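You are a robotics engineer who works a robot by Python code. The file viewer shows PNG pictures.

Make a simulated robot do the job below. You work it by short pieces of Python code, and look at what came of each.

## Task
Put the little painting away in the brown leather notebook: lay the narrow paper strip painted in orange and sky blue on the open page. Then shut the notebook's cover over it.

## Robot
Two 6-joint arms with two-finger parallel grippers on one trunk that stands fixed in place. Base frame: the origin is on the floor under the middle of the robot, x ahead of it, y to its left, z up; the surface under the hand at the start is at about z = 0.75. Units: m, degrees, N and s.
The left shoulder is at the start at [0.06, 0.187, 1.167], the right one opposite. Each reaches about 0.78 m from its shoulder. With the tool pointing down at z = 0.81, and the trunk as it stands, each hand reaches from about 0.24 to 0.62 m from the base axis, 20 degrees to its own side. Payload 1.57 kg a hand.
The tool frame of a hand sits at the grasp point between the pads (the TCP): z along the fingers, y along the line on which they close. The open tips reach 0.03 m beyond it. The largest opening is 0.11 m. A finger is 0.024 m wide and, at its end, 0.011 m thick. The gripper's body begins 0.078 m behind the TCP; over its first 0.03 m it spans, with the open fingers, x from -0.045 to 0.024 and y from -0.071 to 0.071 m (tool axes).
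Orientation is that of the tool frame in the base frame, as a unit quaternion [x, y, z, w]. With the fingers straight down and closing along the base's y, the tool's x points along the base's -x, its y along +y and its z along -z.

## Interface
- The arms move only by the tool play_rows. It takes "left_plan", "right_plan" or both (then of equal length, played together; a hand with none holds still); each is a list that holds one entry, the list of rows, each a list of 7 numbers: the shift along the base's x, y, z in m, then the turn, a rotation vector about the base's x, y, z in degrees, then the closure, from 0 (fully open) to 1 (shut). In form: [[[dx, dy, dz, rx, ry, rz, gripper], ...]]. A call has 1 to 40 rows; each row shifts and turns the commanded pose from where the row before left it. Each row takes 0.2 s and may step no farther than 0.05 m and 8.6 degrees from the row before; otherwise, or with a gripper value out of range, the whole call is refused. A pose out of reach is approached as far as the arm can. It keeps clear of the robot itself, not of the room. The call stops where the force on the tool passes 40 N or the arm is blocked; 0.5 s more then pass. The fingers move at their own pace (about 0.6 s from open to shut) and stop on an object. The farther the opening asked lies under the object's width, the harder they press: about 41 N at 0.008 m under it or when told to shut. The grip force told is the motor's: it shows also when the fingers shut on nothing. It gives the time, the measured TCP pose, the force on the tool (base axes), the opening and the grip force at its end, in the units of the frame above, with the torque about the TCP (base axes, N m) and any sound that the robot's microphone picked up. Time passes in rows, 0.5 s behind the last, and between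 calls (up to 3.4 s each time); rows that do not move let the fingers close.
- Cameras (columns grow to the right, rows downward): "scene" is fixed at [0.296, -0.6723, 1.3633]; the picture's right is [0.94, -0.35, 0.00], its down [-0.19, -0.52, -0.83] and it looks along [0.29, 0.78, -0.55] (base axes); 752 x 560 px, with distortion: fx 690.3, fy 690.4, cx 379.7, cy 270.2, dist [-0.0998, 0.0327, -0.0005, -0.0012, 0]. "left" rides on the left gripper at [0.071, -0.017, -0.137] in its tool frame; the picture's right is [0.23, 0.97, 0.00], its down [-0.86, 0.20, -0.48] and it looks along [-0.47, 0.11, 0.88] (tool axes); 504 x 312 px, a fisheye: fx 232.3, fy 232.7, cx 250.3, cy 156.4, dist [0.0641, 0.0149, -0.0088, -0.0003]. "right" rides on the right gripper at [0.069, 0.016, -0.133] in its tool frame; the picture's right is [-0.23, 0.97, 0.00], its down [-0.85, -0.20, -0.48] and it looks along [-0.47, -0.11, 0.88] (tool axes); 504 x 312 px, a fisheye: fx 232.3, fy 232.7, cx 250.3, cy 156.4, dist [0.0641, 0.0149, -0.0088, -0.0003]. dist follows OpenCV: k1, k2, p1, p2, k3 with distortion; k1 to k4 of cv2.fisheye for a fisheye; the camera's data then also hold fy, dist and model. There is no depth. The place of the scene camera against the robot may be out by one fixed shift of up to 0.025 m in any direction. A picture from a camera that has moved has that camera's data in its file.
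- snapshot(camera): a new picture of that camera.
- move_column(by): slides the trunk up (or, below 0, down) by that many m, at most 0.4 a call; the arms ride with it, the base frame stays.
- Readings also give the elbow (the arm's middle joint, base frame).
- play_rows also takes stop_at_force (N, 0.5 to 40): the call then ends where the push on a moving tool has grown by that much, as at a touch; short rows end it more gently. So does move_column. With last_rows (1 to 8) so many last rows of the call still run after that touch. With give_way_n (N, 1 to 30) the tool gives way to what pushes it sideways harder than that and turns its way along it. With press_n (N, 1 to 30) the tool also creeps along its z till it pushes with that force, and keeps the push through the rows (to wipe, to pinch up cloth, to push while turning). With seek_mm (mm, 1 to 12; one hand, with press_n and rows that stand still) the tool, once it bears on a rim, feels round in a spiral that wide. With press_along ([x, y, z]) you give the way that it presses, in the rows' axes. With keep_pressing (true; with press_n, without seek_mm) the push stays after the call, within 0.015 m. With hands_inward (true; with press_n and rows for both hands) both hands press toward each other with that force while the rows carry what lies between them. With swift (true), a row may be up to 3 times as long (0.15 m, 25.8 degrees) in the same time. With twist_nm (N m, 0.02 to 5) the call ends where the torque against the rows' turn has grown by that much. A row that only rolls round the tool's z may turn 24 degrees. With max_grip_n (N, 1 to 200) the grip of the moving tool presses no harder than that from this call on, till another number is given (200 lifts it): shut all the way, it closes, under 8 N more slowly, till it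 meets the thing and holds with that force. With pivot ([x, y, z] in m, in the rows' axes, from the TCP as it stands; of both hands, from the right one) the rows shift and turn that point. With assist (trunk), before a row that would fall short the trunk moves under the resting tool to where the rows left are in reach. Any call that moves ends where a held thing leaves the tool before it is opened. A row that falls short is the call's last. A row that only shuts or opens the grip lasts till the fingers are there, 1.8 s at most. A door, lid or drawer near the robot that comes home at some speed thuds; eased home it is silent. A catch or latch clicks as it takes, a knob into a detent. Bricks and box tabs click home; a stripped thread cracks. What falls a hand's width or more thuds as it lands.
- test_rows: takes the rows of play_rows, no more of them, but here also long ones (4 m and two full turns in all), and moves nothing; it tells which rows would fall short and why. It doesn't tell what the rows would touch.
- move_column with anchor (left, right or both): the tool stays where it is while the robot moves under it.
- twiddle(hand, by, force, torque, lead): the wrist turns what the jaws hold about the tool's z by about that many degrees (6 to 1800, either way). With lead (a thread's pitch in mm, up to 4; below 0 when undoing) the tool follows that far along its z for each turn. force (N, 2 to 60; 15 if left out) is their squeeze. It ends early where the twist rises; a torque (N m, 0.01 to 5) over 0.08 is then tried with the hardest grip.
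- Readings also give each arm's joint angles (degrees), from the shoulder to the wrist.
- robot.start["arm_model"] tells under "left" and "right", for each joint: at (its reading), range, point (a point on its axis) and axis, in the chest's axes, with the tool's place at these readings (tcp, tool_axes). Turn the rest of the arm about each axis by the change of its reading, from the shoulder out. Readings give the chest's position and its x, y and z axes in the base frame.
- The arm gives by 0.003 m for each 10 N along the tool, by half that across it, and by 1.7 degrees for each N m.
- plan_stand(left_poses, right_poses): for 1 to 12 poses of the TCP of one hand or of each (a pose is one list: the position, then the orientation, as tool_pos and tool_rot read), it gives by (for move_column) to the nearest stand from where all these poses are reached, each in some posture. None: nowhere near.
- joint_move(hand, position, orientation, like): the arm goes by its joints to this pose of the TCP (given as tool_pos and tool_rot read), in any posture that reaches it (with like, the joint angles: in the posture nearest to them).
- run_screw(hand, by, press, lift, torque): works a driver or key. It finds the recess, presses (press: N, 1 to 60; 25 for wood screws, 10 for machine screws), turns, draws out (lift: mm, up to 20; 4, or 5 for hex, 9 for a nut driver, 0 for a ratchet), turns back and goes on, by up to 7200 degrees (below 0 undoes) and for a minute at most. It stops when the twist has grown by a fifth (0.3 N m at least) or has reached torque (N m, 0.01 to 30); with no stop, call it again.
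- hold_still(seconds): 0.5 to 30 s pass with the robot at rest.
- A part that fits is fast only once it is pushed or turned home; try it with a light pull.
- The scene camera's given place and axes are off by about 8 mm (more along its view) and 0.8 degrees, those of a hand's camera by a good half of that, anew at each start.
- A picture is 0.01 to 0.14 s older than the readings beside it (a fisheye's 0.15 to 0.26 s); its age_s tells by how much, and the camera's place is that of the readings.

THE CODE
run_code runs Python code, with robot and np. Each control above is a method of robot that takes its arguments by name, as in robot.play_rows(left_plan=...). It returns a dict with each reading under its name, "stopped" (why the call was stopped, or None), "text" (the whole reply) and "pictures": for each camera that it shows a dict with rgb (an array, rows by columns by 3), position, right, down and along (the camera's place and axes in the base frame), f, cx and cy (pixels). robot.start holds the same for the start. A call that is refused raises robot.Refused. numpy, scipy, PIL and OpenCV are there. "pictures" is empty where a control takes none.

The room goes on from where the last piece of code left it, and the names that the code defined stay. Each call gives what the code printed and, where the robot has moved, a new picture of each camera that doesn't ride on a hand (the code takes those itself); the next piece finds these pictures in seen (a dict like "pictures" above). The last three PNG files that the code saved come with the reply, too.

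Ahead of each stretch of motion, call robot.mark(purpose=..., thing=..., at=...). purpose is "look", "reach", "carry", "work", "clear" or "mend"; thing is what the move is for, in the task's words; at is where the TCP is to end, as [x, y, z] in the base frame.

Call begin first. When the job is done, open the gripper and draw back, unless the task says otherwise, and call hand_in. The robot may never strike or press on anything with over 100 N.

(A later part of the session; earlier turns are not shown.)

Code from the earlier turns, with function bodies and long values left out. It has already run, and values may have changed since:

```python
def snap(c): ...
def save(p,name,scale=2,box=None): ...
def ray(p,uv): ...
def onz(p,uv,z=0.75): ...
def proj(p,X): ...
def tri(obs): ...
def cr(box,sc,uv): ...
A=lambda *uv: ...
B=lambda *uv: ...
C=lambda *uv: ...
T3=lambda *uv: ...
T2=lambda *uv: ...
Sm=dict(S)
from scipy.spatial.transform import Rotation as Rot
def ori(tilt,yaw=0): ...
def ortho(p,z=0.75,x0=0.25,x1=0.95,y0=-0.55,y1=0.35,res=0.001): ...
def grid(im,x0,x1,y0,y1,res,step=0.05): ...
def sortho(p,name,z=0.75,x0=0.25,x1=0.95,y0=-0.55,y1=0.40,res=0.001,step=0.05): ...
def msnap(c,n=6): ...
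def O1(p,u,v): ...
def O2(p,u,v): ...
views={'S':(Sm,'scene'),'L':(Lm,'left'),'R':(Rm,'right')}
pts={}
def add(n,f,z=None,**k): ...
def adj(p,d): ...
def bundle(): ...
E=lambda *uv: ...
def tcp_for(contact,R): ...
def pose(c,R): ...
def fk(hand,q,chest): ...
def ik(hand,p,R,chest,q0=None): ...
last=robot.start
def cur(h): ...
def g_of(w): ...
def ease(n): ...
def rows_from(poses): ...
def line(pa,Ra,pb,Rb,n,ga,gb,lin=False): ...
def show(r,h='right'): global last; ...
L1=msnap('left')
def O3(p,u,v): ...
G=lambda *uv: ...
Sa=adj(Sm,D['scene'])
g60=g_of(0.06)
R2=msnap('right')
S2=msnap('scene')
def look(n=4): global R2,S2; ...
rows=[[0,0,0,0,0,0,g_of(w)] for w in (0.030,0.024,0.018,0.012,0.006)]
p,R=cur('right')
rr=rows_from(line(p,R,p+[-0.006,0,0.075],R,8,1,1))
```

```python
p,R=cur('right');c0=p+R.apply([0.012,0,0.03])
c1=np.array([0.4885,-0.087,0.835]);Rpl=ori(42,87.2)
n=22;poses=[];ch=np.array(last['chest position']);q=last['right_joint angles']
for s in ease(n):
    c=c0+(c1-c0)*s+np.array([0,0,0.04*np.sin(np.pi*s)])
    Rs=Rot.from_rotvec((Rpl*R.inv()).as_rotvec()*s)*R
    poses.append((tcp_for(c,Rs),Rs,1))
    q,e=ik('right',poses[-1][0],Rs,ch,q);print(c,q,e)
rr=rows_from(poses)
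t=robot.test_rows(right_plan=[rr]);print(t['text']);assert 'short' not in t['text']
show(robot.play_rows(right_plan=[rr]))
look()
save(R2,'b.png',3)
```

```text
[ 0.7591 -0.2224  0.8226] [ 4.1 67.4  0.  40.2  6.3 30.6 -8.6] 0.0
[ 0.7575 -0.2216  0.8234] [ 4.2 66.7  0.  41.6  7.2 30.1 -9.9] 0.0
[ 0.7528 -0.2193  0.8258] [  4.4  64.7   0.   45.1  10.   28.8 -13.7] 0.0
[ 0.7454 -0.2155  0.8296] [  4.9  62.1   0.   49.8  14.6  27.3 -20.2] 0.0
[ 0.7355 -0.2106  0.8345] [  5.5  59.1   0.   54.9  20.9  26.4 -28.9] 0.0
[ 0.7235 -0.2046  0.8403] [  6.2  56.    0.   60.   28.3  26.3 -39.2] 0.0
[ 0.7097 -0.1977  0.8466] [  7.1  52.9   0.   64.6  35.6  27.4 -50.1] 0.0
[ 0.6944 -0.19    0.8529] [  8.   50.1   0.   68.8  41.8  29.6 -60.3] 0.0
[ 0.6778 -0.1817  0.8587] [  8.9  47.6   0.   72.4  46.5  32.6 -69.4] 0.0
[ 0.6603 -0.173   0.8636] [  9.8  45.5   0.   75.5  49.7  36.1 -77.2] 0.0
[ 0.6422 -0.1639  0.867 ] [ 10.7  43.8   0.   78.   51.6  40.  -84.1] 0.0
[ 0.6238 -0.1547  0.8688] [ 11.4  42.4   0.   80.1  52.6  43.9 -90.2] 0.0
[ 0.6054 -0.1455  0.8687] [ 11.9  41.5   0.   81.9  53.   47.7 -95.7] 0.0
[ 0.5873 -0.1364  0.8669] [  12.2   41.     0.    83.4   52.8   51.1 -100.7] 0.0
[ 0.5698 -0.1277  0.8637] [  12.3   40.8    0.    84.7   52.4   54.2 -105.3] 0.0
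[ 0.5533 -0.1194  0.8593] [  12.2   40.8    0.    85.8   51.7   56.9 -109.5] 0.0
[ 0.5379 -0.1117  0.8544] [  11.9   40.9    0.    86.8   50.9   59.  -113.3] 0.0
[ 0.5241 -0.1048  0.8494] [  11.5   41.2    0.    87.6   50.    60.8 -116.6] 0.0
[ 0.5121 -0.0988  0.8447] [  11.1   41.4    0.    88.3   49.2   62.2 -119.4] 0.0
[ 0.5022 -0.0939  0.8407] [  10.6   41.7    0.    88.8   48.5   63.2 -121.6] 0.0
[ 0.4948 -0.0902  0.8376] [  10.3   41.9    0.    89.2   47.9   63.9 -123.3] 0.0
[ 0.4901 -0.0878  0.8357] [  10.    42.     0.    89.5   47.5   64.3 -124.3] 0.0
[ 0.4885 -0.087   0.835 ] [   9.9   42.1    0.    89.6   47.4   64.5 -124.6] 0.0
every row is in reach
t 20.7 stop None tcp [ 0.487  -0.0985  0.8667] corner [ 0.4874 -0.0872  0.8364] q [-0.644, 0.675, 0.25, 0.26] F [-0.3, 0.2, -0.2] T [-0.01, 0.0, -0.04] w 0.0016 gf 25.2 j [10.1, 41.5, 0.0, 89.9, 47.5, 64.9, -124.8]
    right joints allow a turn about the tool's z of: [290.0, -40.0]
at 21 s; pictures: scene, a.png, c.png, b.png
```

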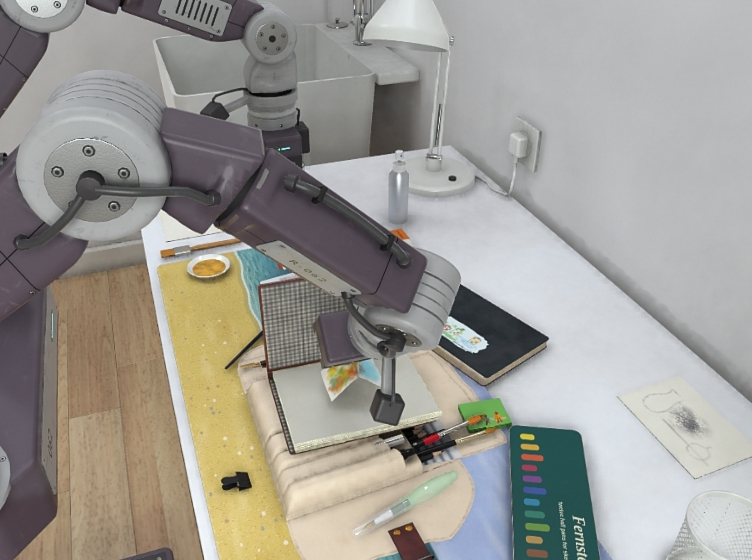

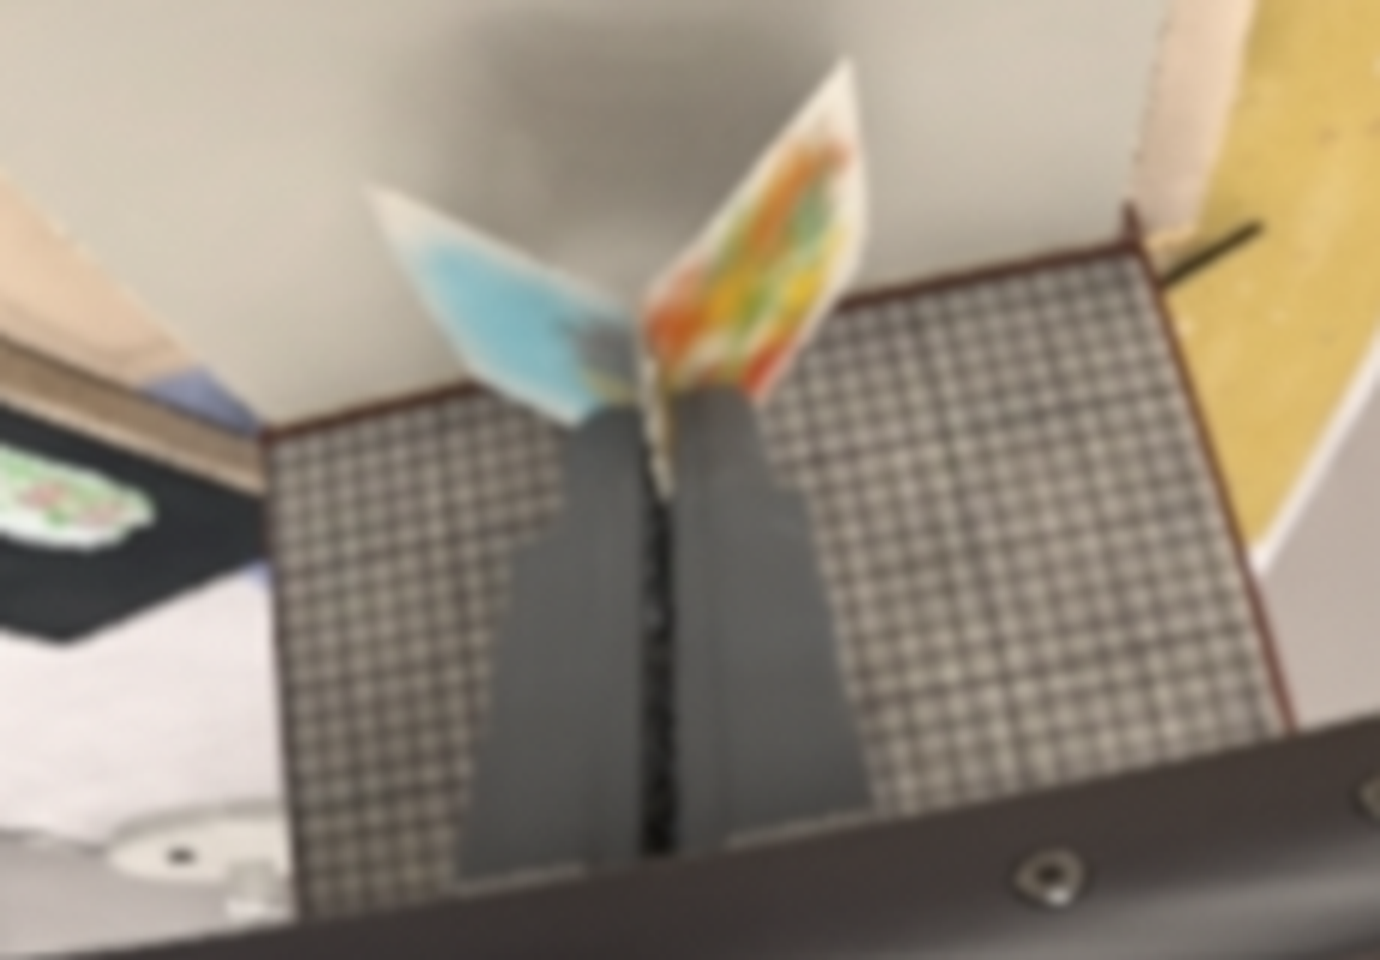

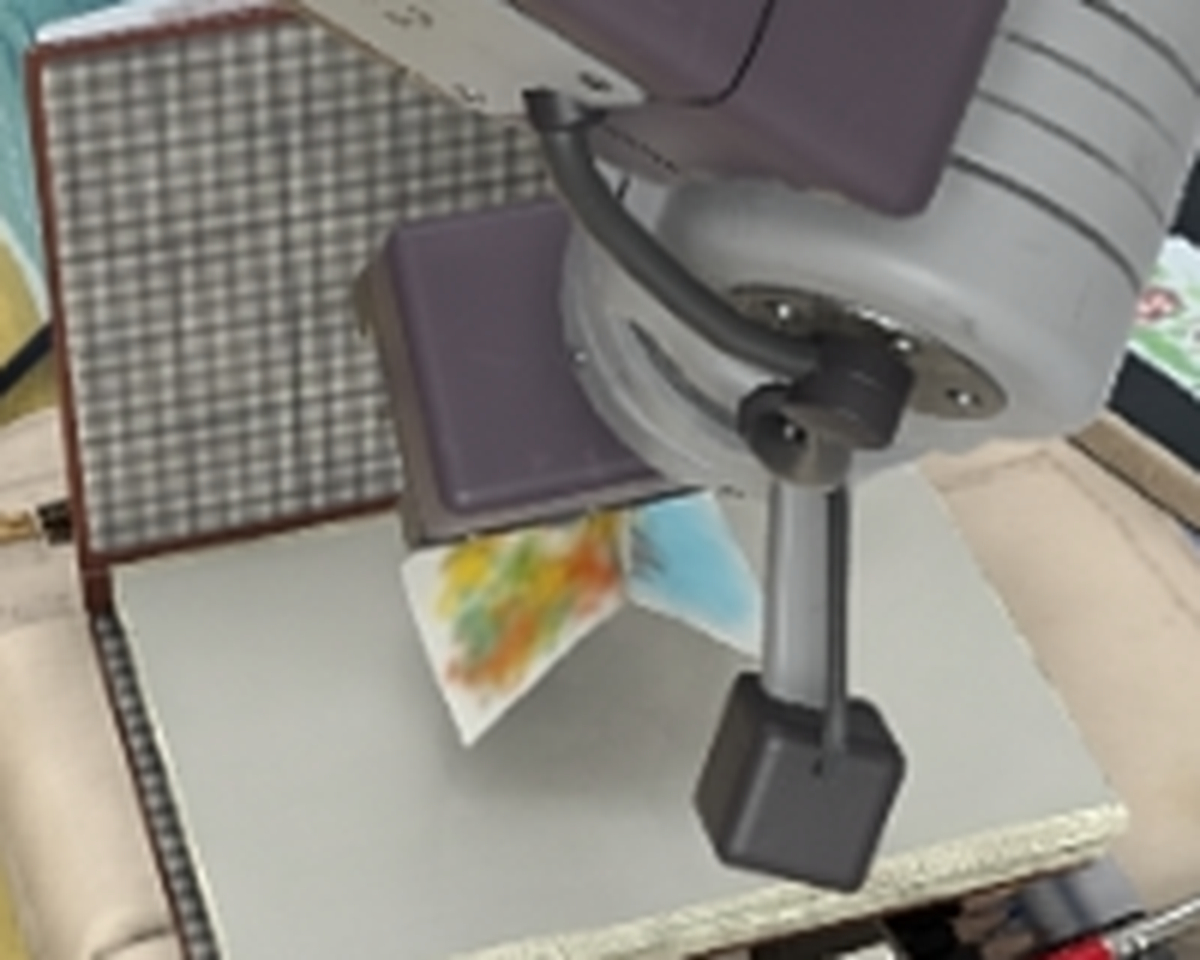

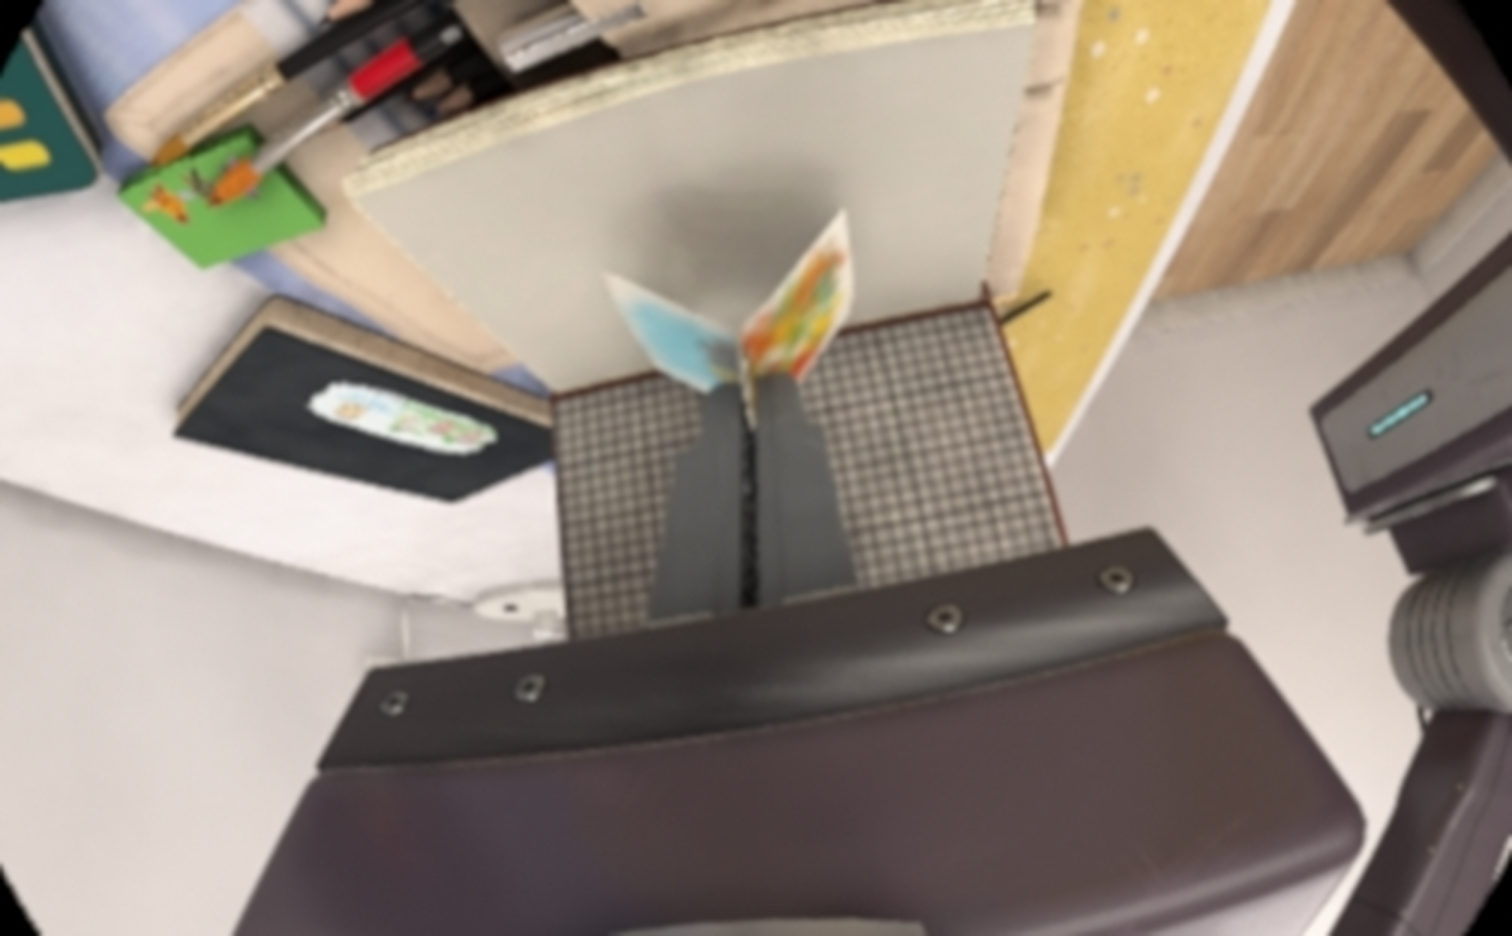

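```python
R3=R2;S3=S2
views['R3']=(R3,'right');views['L1']=(L1,'left')
H=lambda *uv: cr((140,60),6,uv)
pts['pg00']['obs']['R3']=T3(1033,22)
pts['pg10']['obs']['R3']=T3(347,196)
pts['hg0']=dict(z=None,obs={'S':B(190,655),'R3':H(1140,240)})
pts['hg1']=dict(z=None,obs={'S':B(866,521),'R3':H(260,436)})
pts['cv0']['obs']['L1']=T3(14,27) if False else None
del pts['cv0']['obs']['L1']
pts['cv1']['obs']['L1']=T3(88,616)
pts['ty']['obs']['R3']=T3(22,155)
pts['bush']['obs']['R3']=T3(234,183)
pts['boat']['obs']['L1']=T3(943,360)
pts['brend']=dict(z=None,obs={'S':T2(452,737),'R3':H(1262,226),'L':T3(719,13)})
pts['dot1']=dict(z=0.752,obs={'S':B(47,1065),'R3':T3(1142,36)})
pts['dot2']=dict(z=0.752,obs={'S':B(108,1040),'R3':T3(1099,48)})
D,X=bundle()
for n in ['pg00','pg10','pg01','pg11','hg0','hg1','cv0','cv1','bk00']: print(n,X[n])
Sa=adj(Sm,D['scene'])
print('page middle',np.mean([X[n] for n in ['pg00','pg10','pg01','pg11']],0))
c=proj(Sa,cur('right')[0])[0]
sortho(adj(R3,D['right']),'a.png',z=0.79,x0=0.35,x1=0.63,y0=-0.2,y1=0.05,res=0.0003,step=0.02)
sortho(Sa,'b.png',z=0.79,x0=0.35,x1=0.63,y0=-0.2,y1=0.05,res=0.0003,step=0.02)
```

```text
rms 0.5780378136088015
[[-0.003  -0.0036 -0.0021 -0.0051 -0.0125  0.0009]
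 [ 0.0042  0.0024  0.003   0.0008  0.0025  0.0036]
 [-0.0014 -0.001  -0.0177  0.0012 -0.0011  0.0017]]
pg00 [ 0.3983 -0.1444  0.7903]
pg10 [ 0.5722 -0.1532  0.7896]
pg01 [ 0.4046 -0.0144  0.7869]
pg11 [ 0.5772 -0.0213  0.7854]
hg0 [ 0.3987 -0.0139  0.7887]
hg1 [ 0.5772 -0.0256  0.7912]
cv0 [ 0.3999 -0.0109  0.9182]
cv1 [ 0.5784 -0.0201  0.9184]
bk00 [ 0.3924 -0.1461  0.7776]
page middle [ 0.4881 -0.0833  0.788 ]
at 21 s; pictures: a.png, b.png
```

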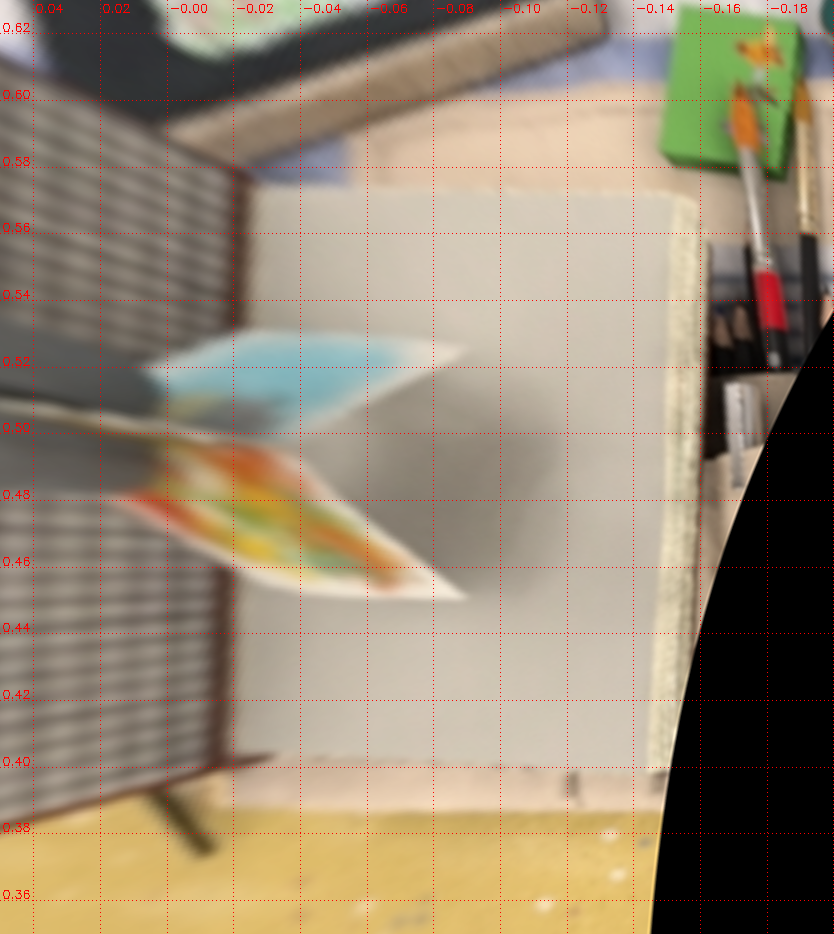

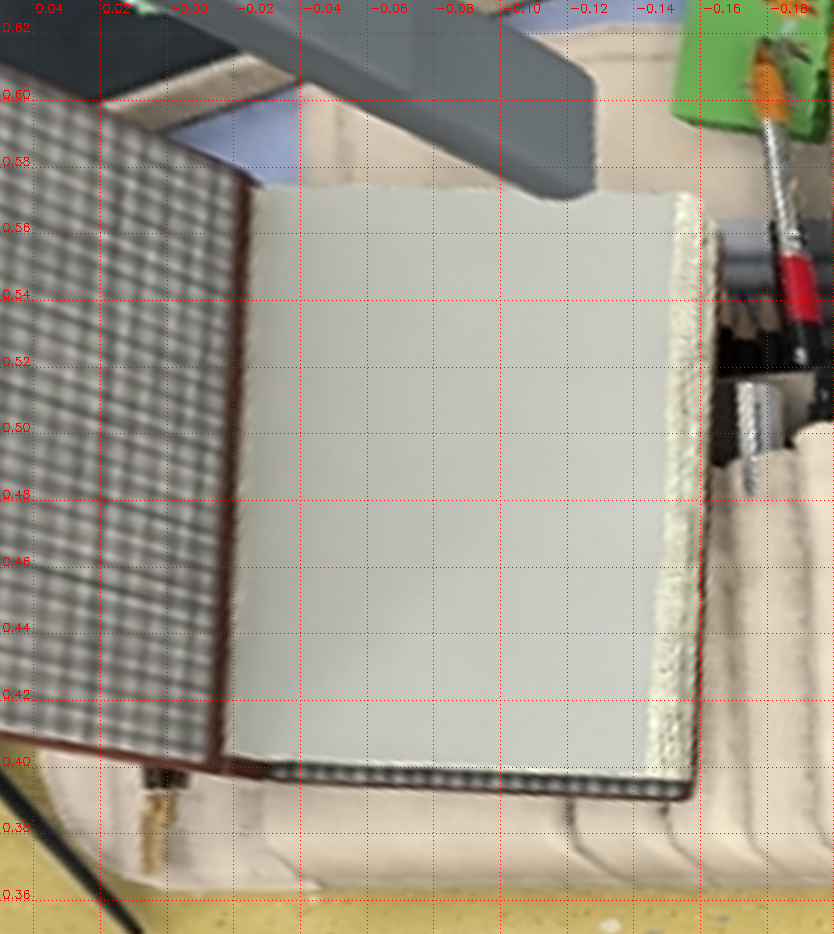

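```python
p,R=cur('right')
rr=rows_from(line(p,R,p+[-0.0005,0,-0.030],R,6,1,1))
show(robot.play_rows(right_plan=[rr]))
look()
```

```text
t 22.2 stop None tcp [ 0.4855 -0.098   0.8366] corner [ 0.4859 -0.0867  0.8063] q [-0.644, 0.675, 0.25, 0.259] F [-0.2, 0.3, -0.4] T [0.0, 0.0, -0.05] w 0.0016 gf 25.4 j [10.0, 44.8, 0.0, 91.5, 49.4, 61.6, -128.8]
    right joints allow a turn about the tool's z of: [300.0, -40.0]
at 22 s; pictures: scene, a.png, c.png
```

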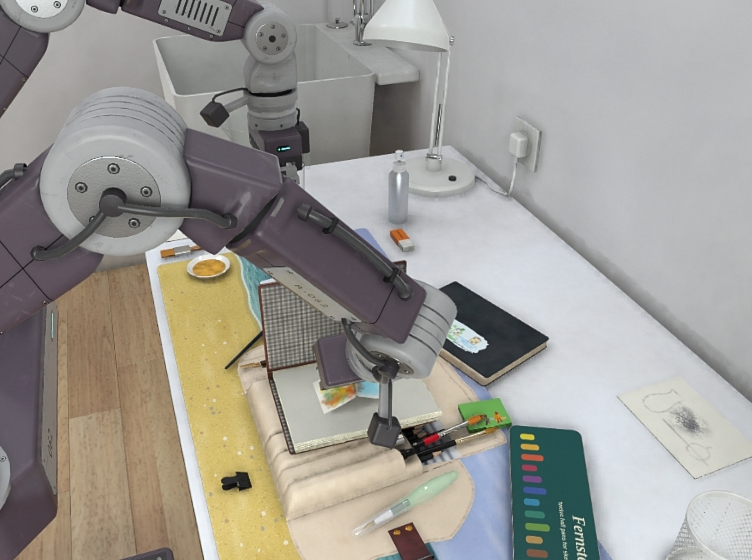

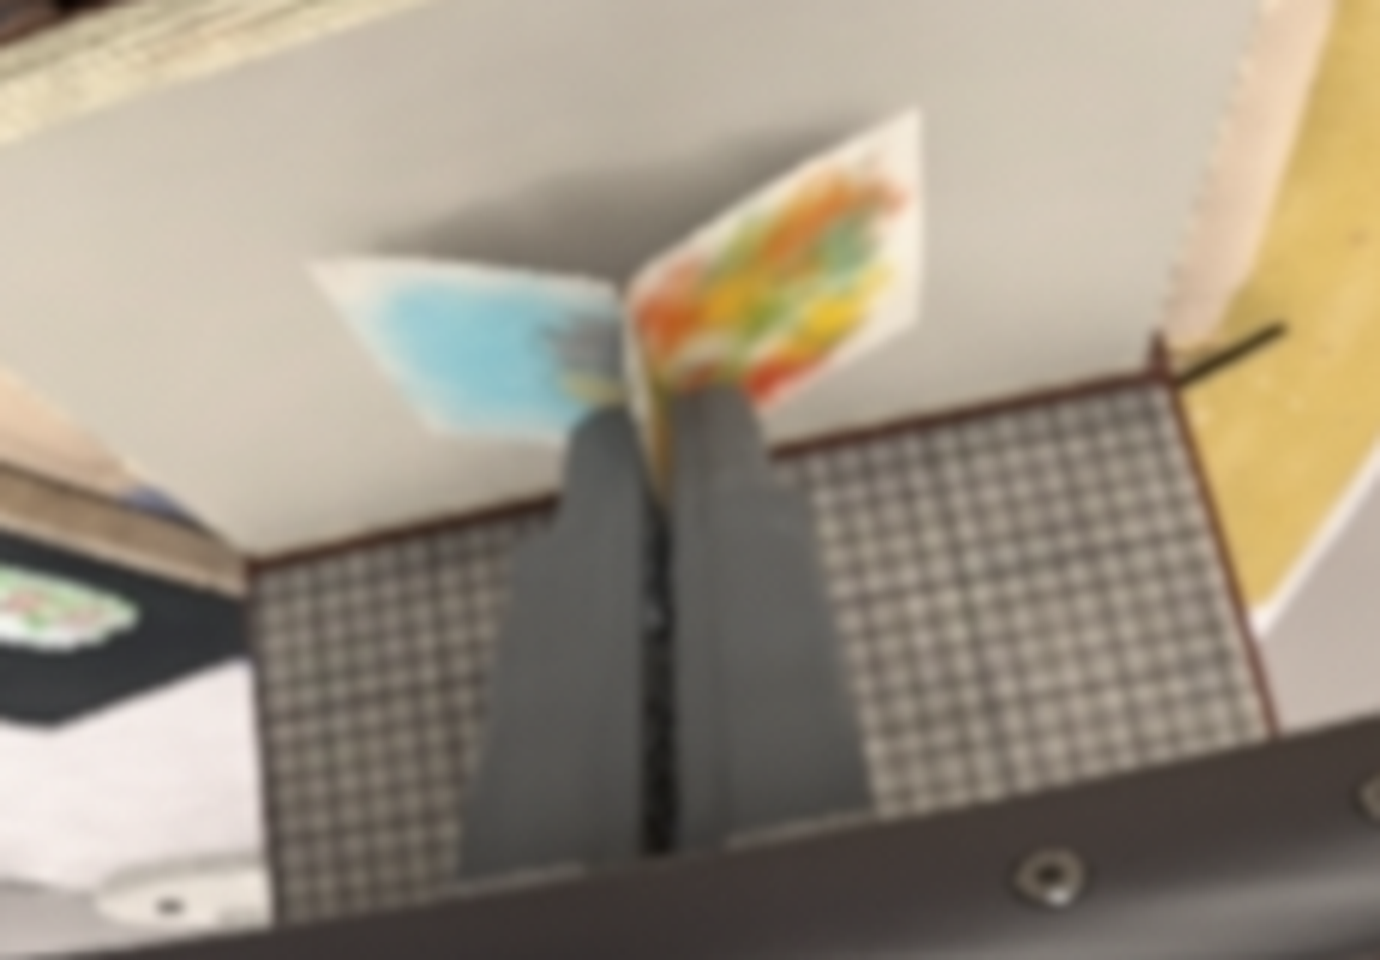

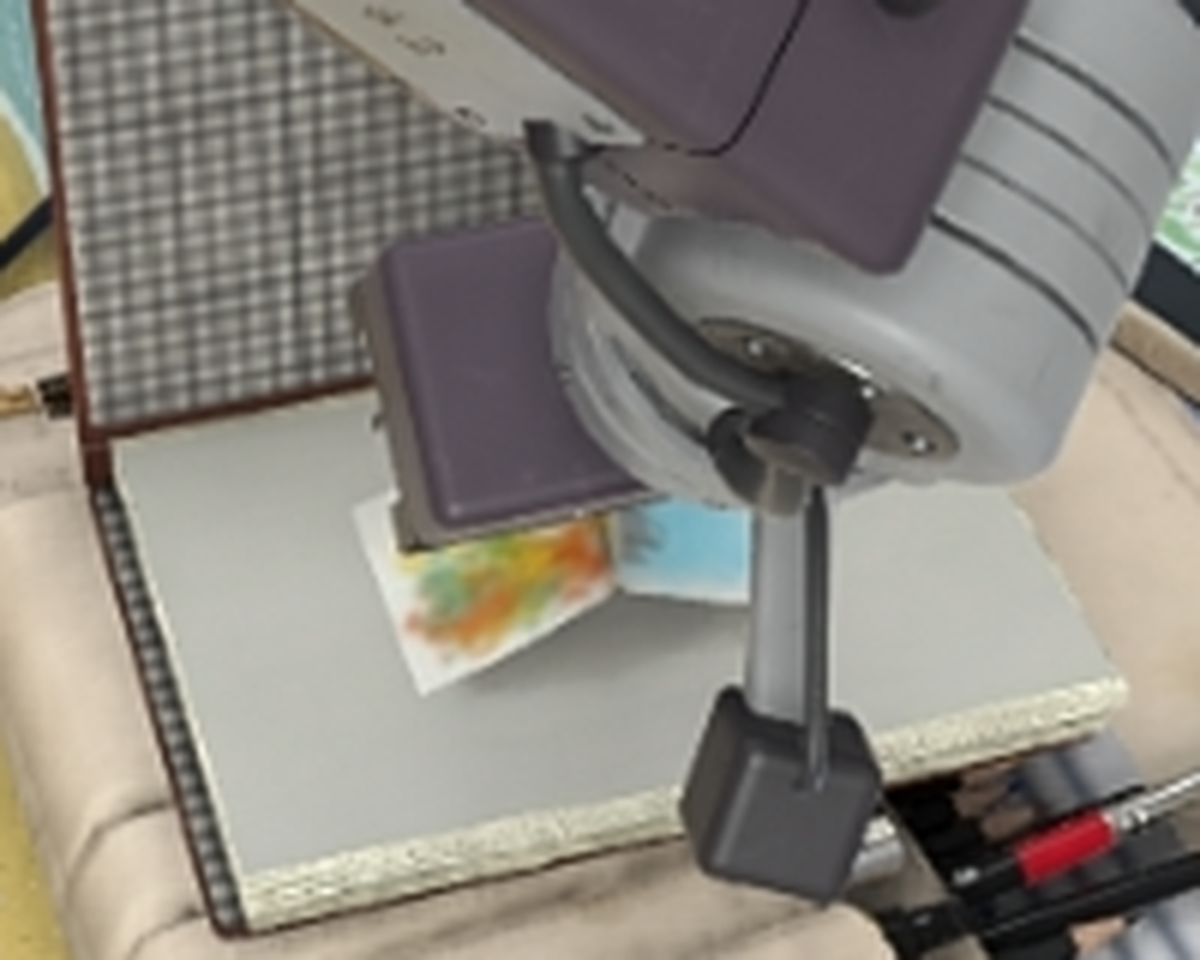

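```python
rows=[[0.0003,0,-0.004,0,0,0,1]]*3+[[0,0,-0.001,0,0,0,1]]*10
show(robot.play_rows(right_plan=[rows],stop_at_force=2))
assert last['stopped']
robot.mark(purpose='carry',thing='narrow paper strip painted in orange and sky blue',at=[float(v) for v in cur('right')[0]])
rows=[[0,0,0,0,0,0,g_of(w)] for w in (0.008,0.016,0.024,0.032,0.040,0.048)]
show(robot.play_rows(right_plan=[rows]))
look()
```

```text
t 24.6 stop stopped in row 10 (right hand): the force on the tool changed by as much as was asked; the commanded pose now lies on the row's line, as far along as the tool got tcp [ 0.4864 -0.097   0.8191] corner [ 0.4868 -0.0857  0.7888] q [-0.644, 0.675, 0.25, 0.26] F [0.7, 0.1, 2.6] T [0.01, -0.01, -0.02] w 0.0016 gf 25.3 j [9.9, 47.3, 0.0, 91.1, 50.3, 60.2, -130.6]
    right joints allow a turn about the tool's z of: [300.0, -40.0]
    stopped in row 10 (right hand): the force on the tool changed by as much as was asked; the commanded pose now lies on the row's line, as far along as the tool got
t 26.4 stop None tcp [ 0.4868 -0.0963  0.8204] corner [ 0.4872 -0.085   0.7901] q [-0.644, 0.675, 0.25, 0.26] F [-0.9, 0.3, 2.0] T [0.02, 0.02, -0.02] w 0.0486 gf 0.0 j [9.9, 47.4, 0.0, 90.9, 50.3, 60.3, -130.5]
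    left_mean force: [-0.1, -0.13, -0.03]
    right_mean force: [-0.05, -0.1, 0.98]
    right joints allow a turn about the tool's z of: [300.0, -40.0]
at 26 s; pictures: scene, a.png, c.png
```

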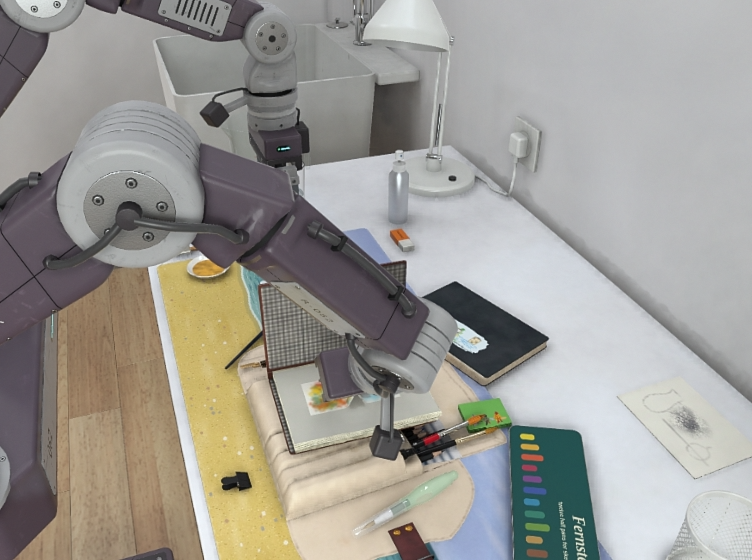

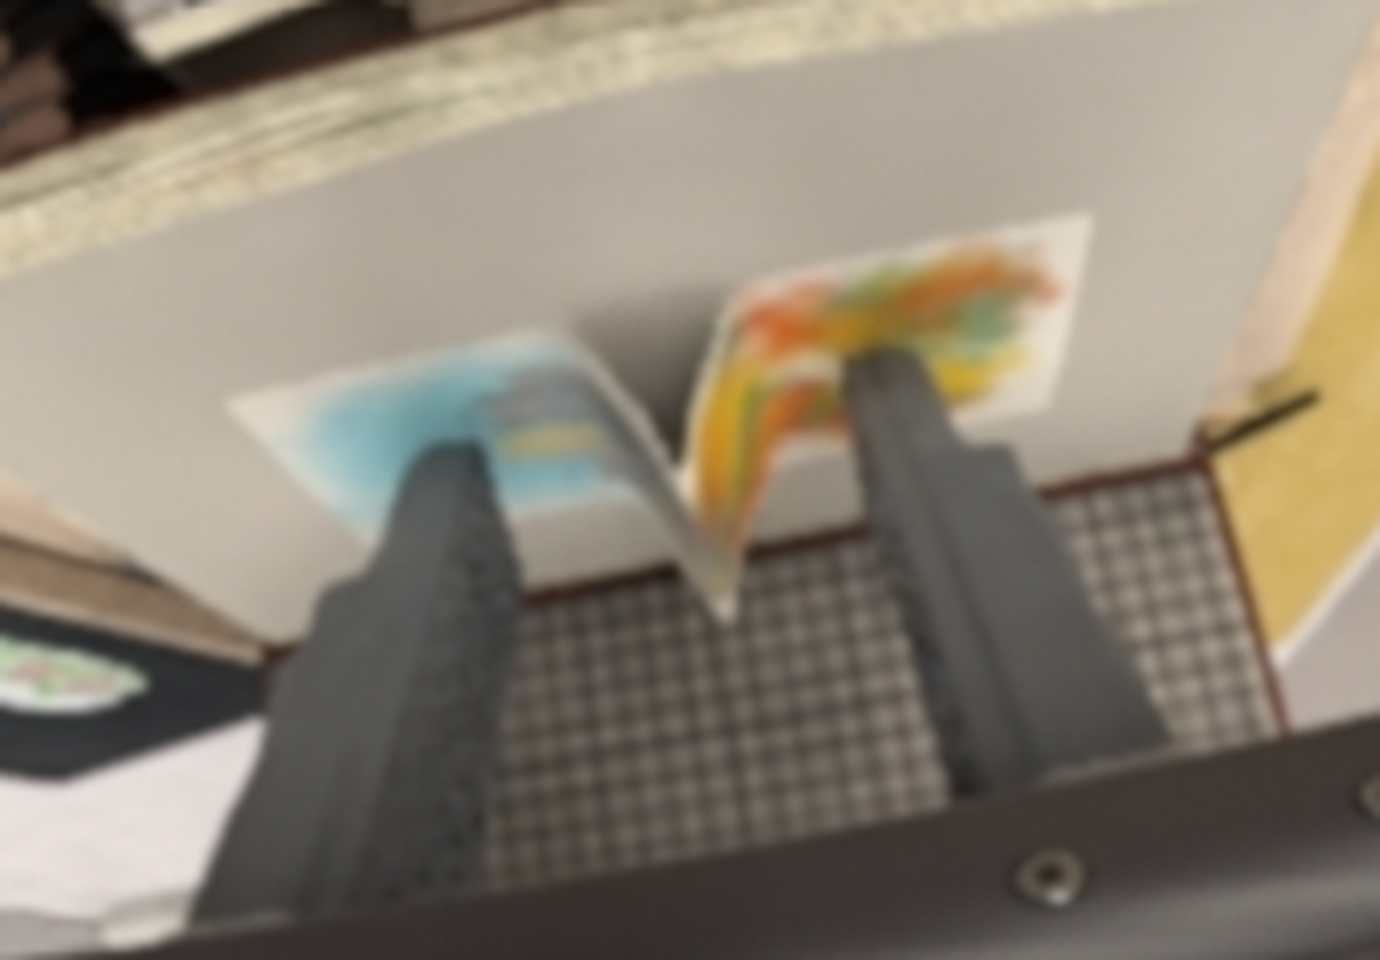

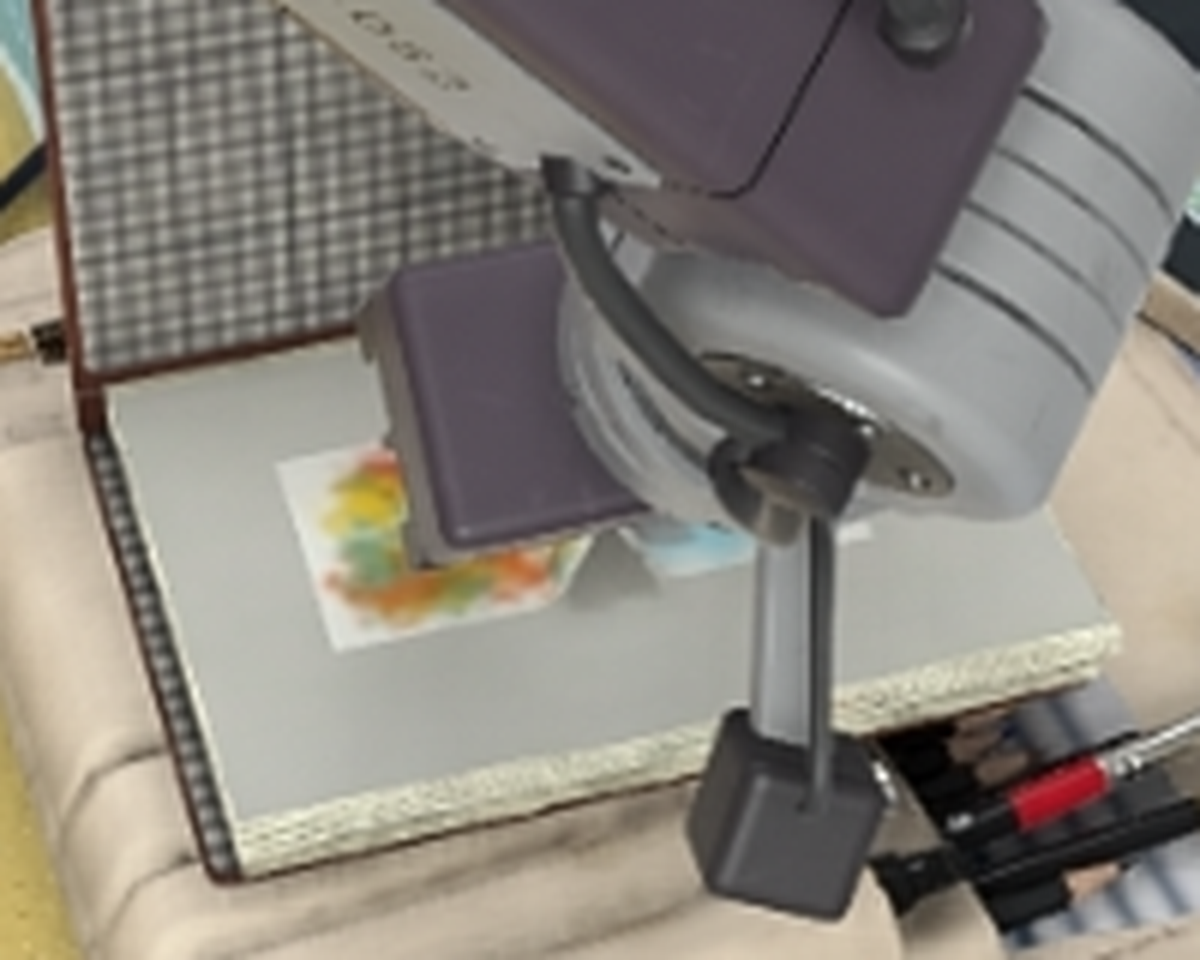

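```python
Ra=adj(R2,D['right'])
e=onz(Ra,[H(226,403),H(1093,213),H(1050,408)],0.7895);print(e,np.linalg.norm(e[0]-e[1]))
miss=0.139-np.linalg.norm(e[0]-e[1]);w0=0.048;w1=w0+miss-0.001;print(miss,w1)
assert 0.015<miss<0.04
robot.mark(purpose='work',thing='narrow paper strip: smooth it flat on the open page',at=[float(v) for v in cur('right')[0]])
rows=[[0,0,0,0,0,0,g_of(w0)]]*3+[[0,0,0,0,0,0,g_of(w)] for w in np.linspace(w0,w1,7)[1:]]
show(robot.play_rows(right_plan=[rows],press_n=4,press_along=[0,0,-1],keep_pressing=True))
look()
```

```text
[[ 0.538  -0.1133  0.7895]
 [ 0.429  -0.1074  0.7895]
 [ 0.4321 -0.0525  0.7895]] 0.10916410019189109
0.029835899808108926 0.07683589980810893
t 28.7 stop None tcp [ 0.487  -0.0965  0.8197] corner [ 0.4874 -0.0852  0.7894] q [-0.644, 0.675, 0.25, 0.26] F [-0.1, 0.1, 2.2] T [0.04, -0.02, -0.02] w 0.077 gf 0.0 j [9.9, 47.2, 0.0, 91.2, 50.4, 60.1, -130.6]
    left_mean force: [-0.21, 0.09, 0.05]
    right_mean force: [0.01, -0.09, 3.18]
    right joints allow a turn about the tool's z of: [300.0, -40.0]
at 29 s; pictures: scene, a.png, c.png
```

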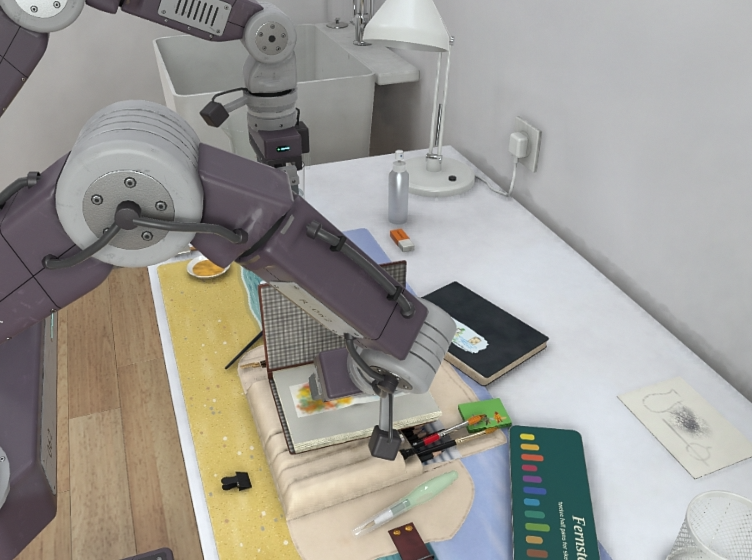

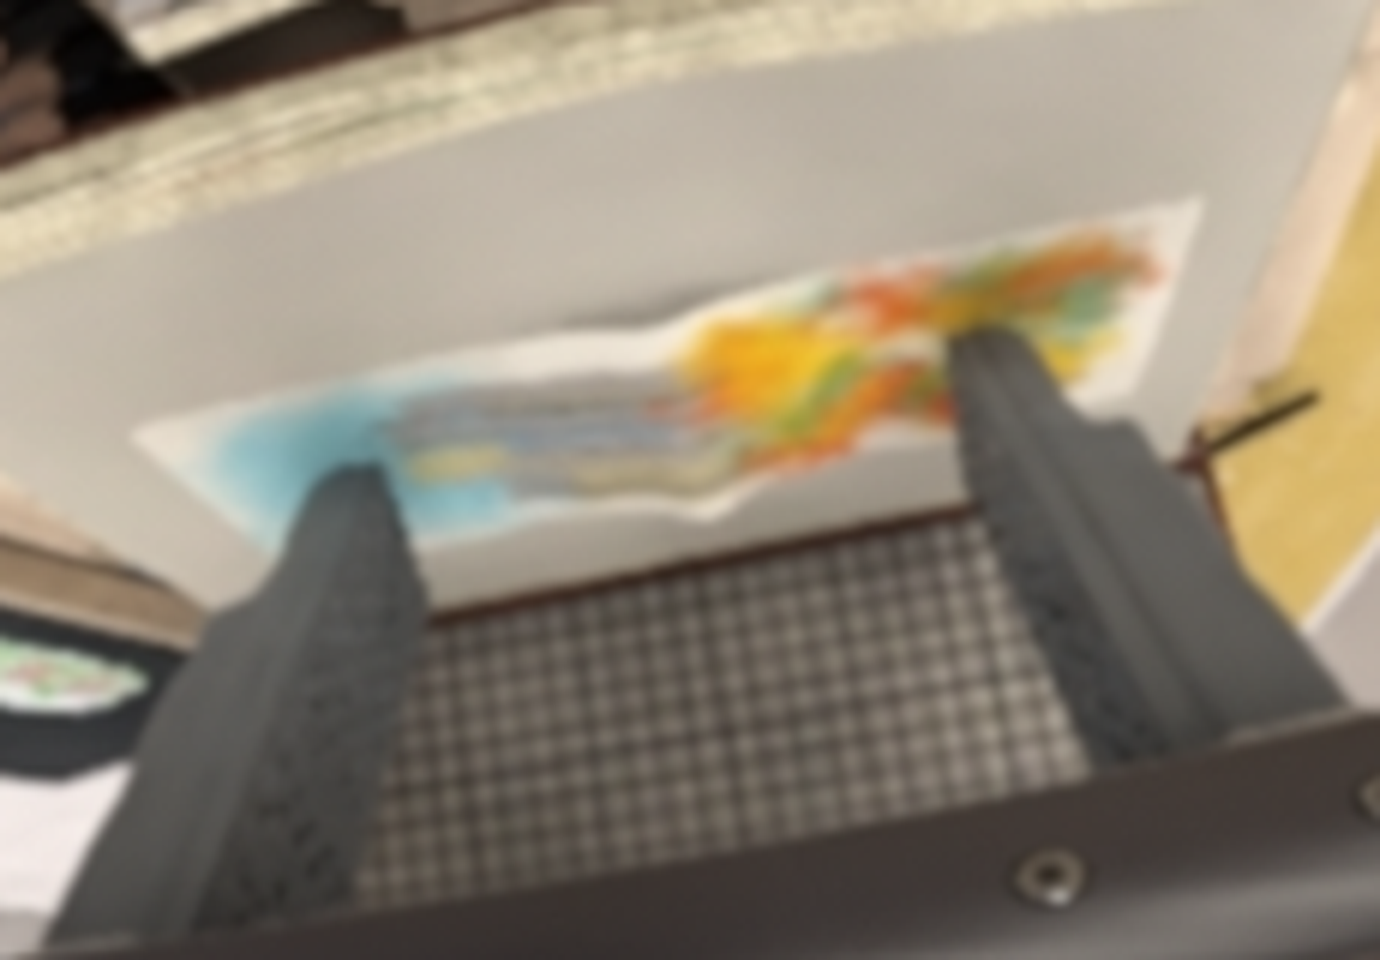

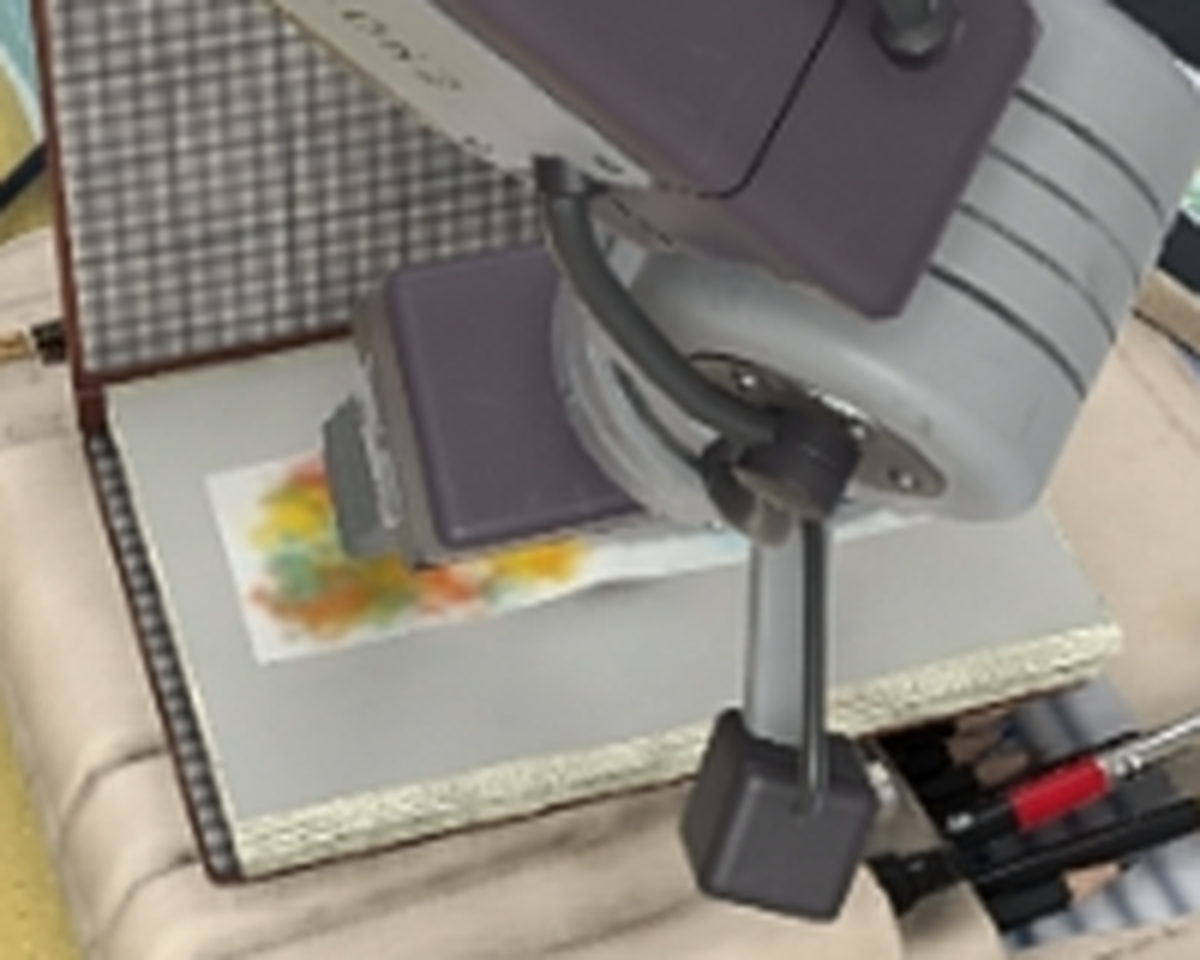

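```python
w2=0.0815
show(robot.play_rows(right_plan=[[[0,0,0,0,0,0,g_of(w2)]]],press_n=3,press_along=[0,0,-1],keep_pressing=True))
p,R=cur('right')
robot.mark(purpose='clear',thing='narrow paper strip on the open page',at=[float(v) for v in p+[0,0,0.03]])
show(robot.play_rows(right_plan=[rows_from(line(p,R,p+[0,0,0.03],R,4,g_of(w2),g_of(w2)))]))
look()
```

```text
t 33.9 stop None tcp [ 0.4869 -0.0964  0.8196] corner [ 0.4874 -0.0851  0.7893] q [-0.642, 0.676, 0.249, 0.261] F [0.0, -0.6, 2.6] T [-0.01, 0.0, 0.02] w 0.0816 gf 0.0 j [9.9, 47.2, 0.0, 91.3, 50.4, 60.1, -130.6]
    right joints allow a turn about the tool's z of: [300.0, -40.0]
t 35.1 stop None tcp [ 0.4873 -0.0975  0.8487] corner [ 0.4879 -0.0863  0.8184] q [-0.643, 0.676, 0.248, 0.261] F [-0.7, 0.6, -0.2] T [0.0, 0.04, 0.02] w 0.0821 gf 0.1 j [9.9, 43.6, 0.0, 90.8, 48.6, 62.7, -127.0]
    right joints allow a turn about the tool's z of: [300.0, -40.0]
at 35 s; pictures: scene, a.png, c.png
```

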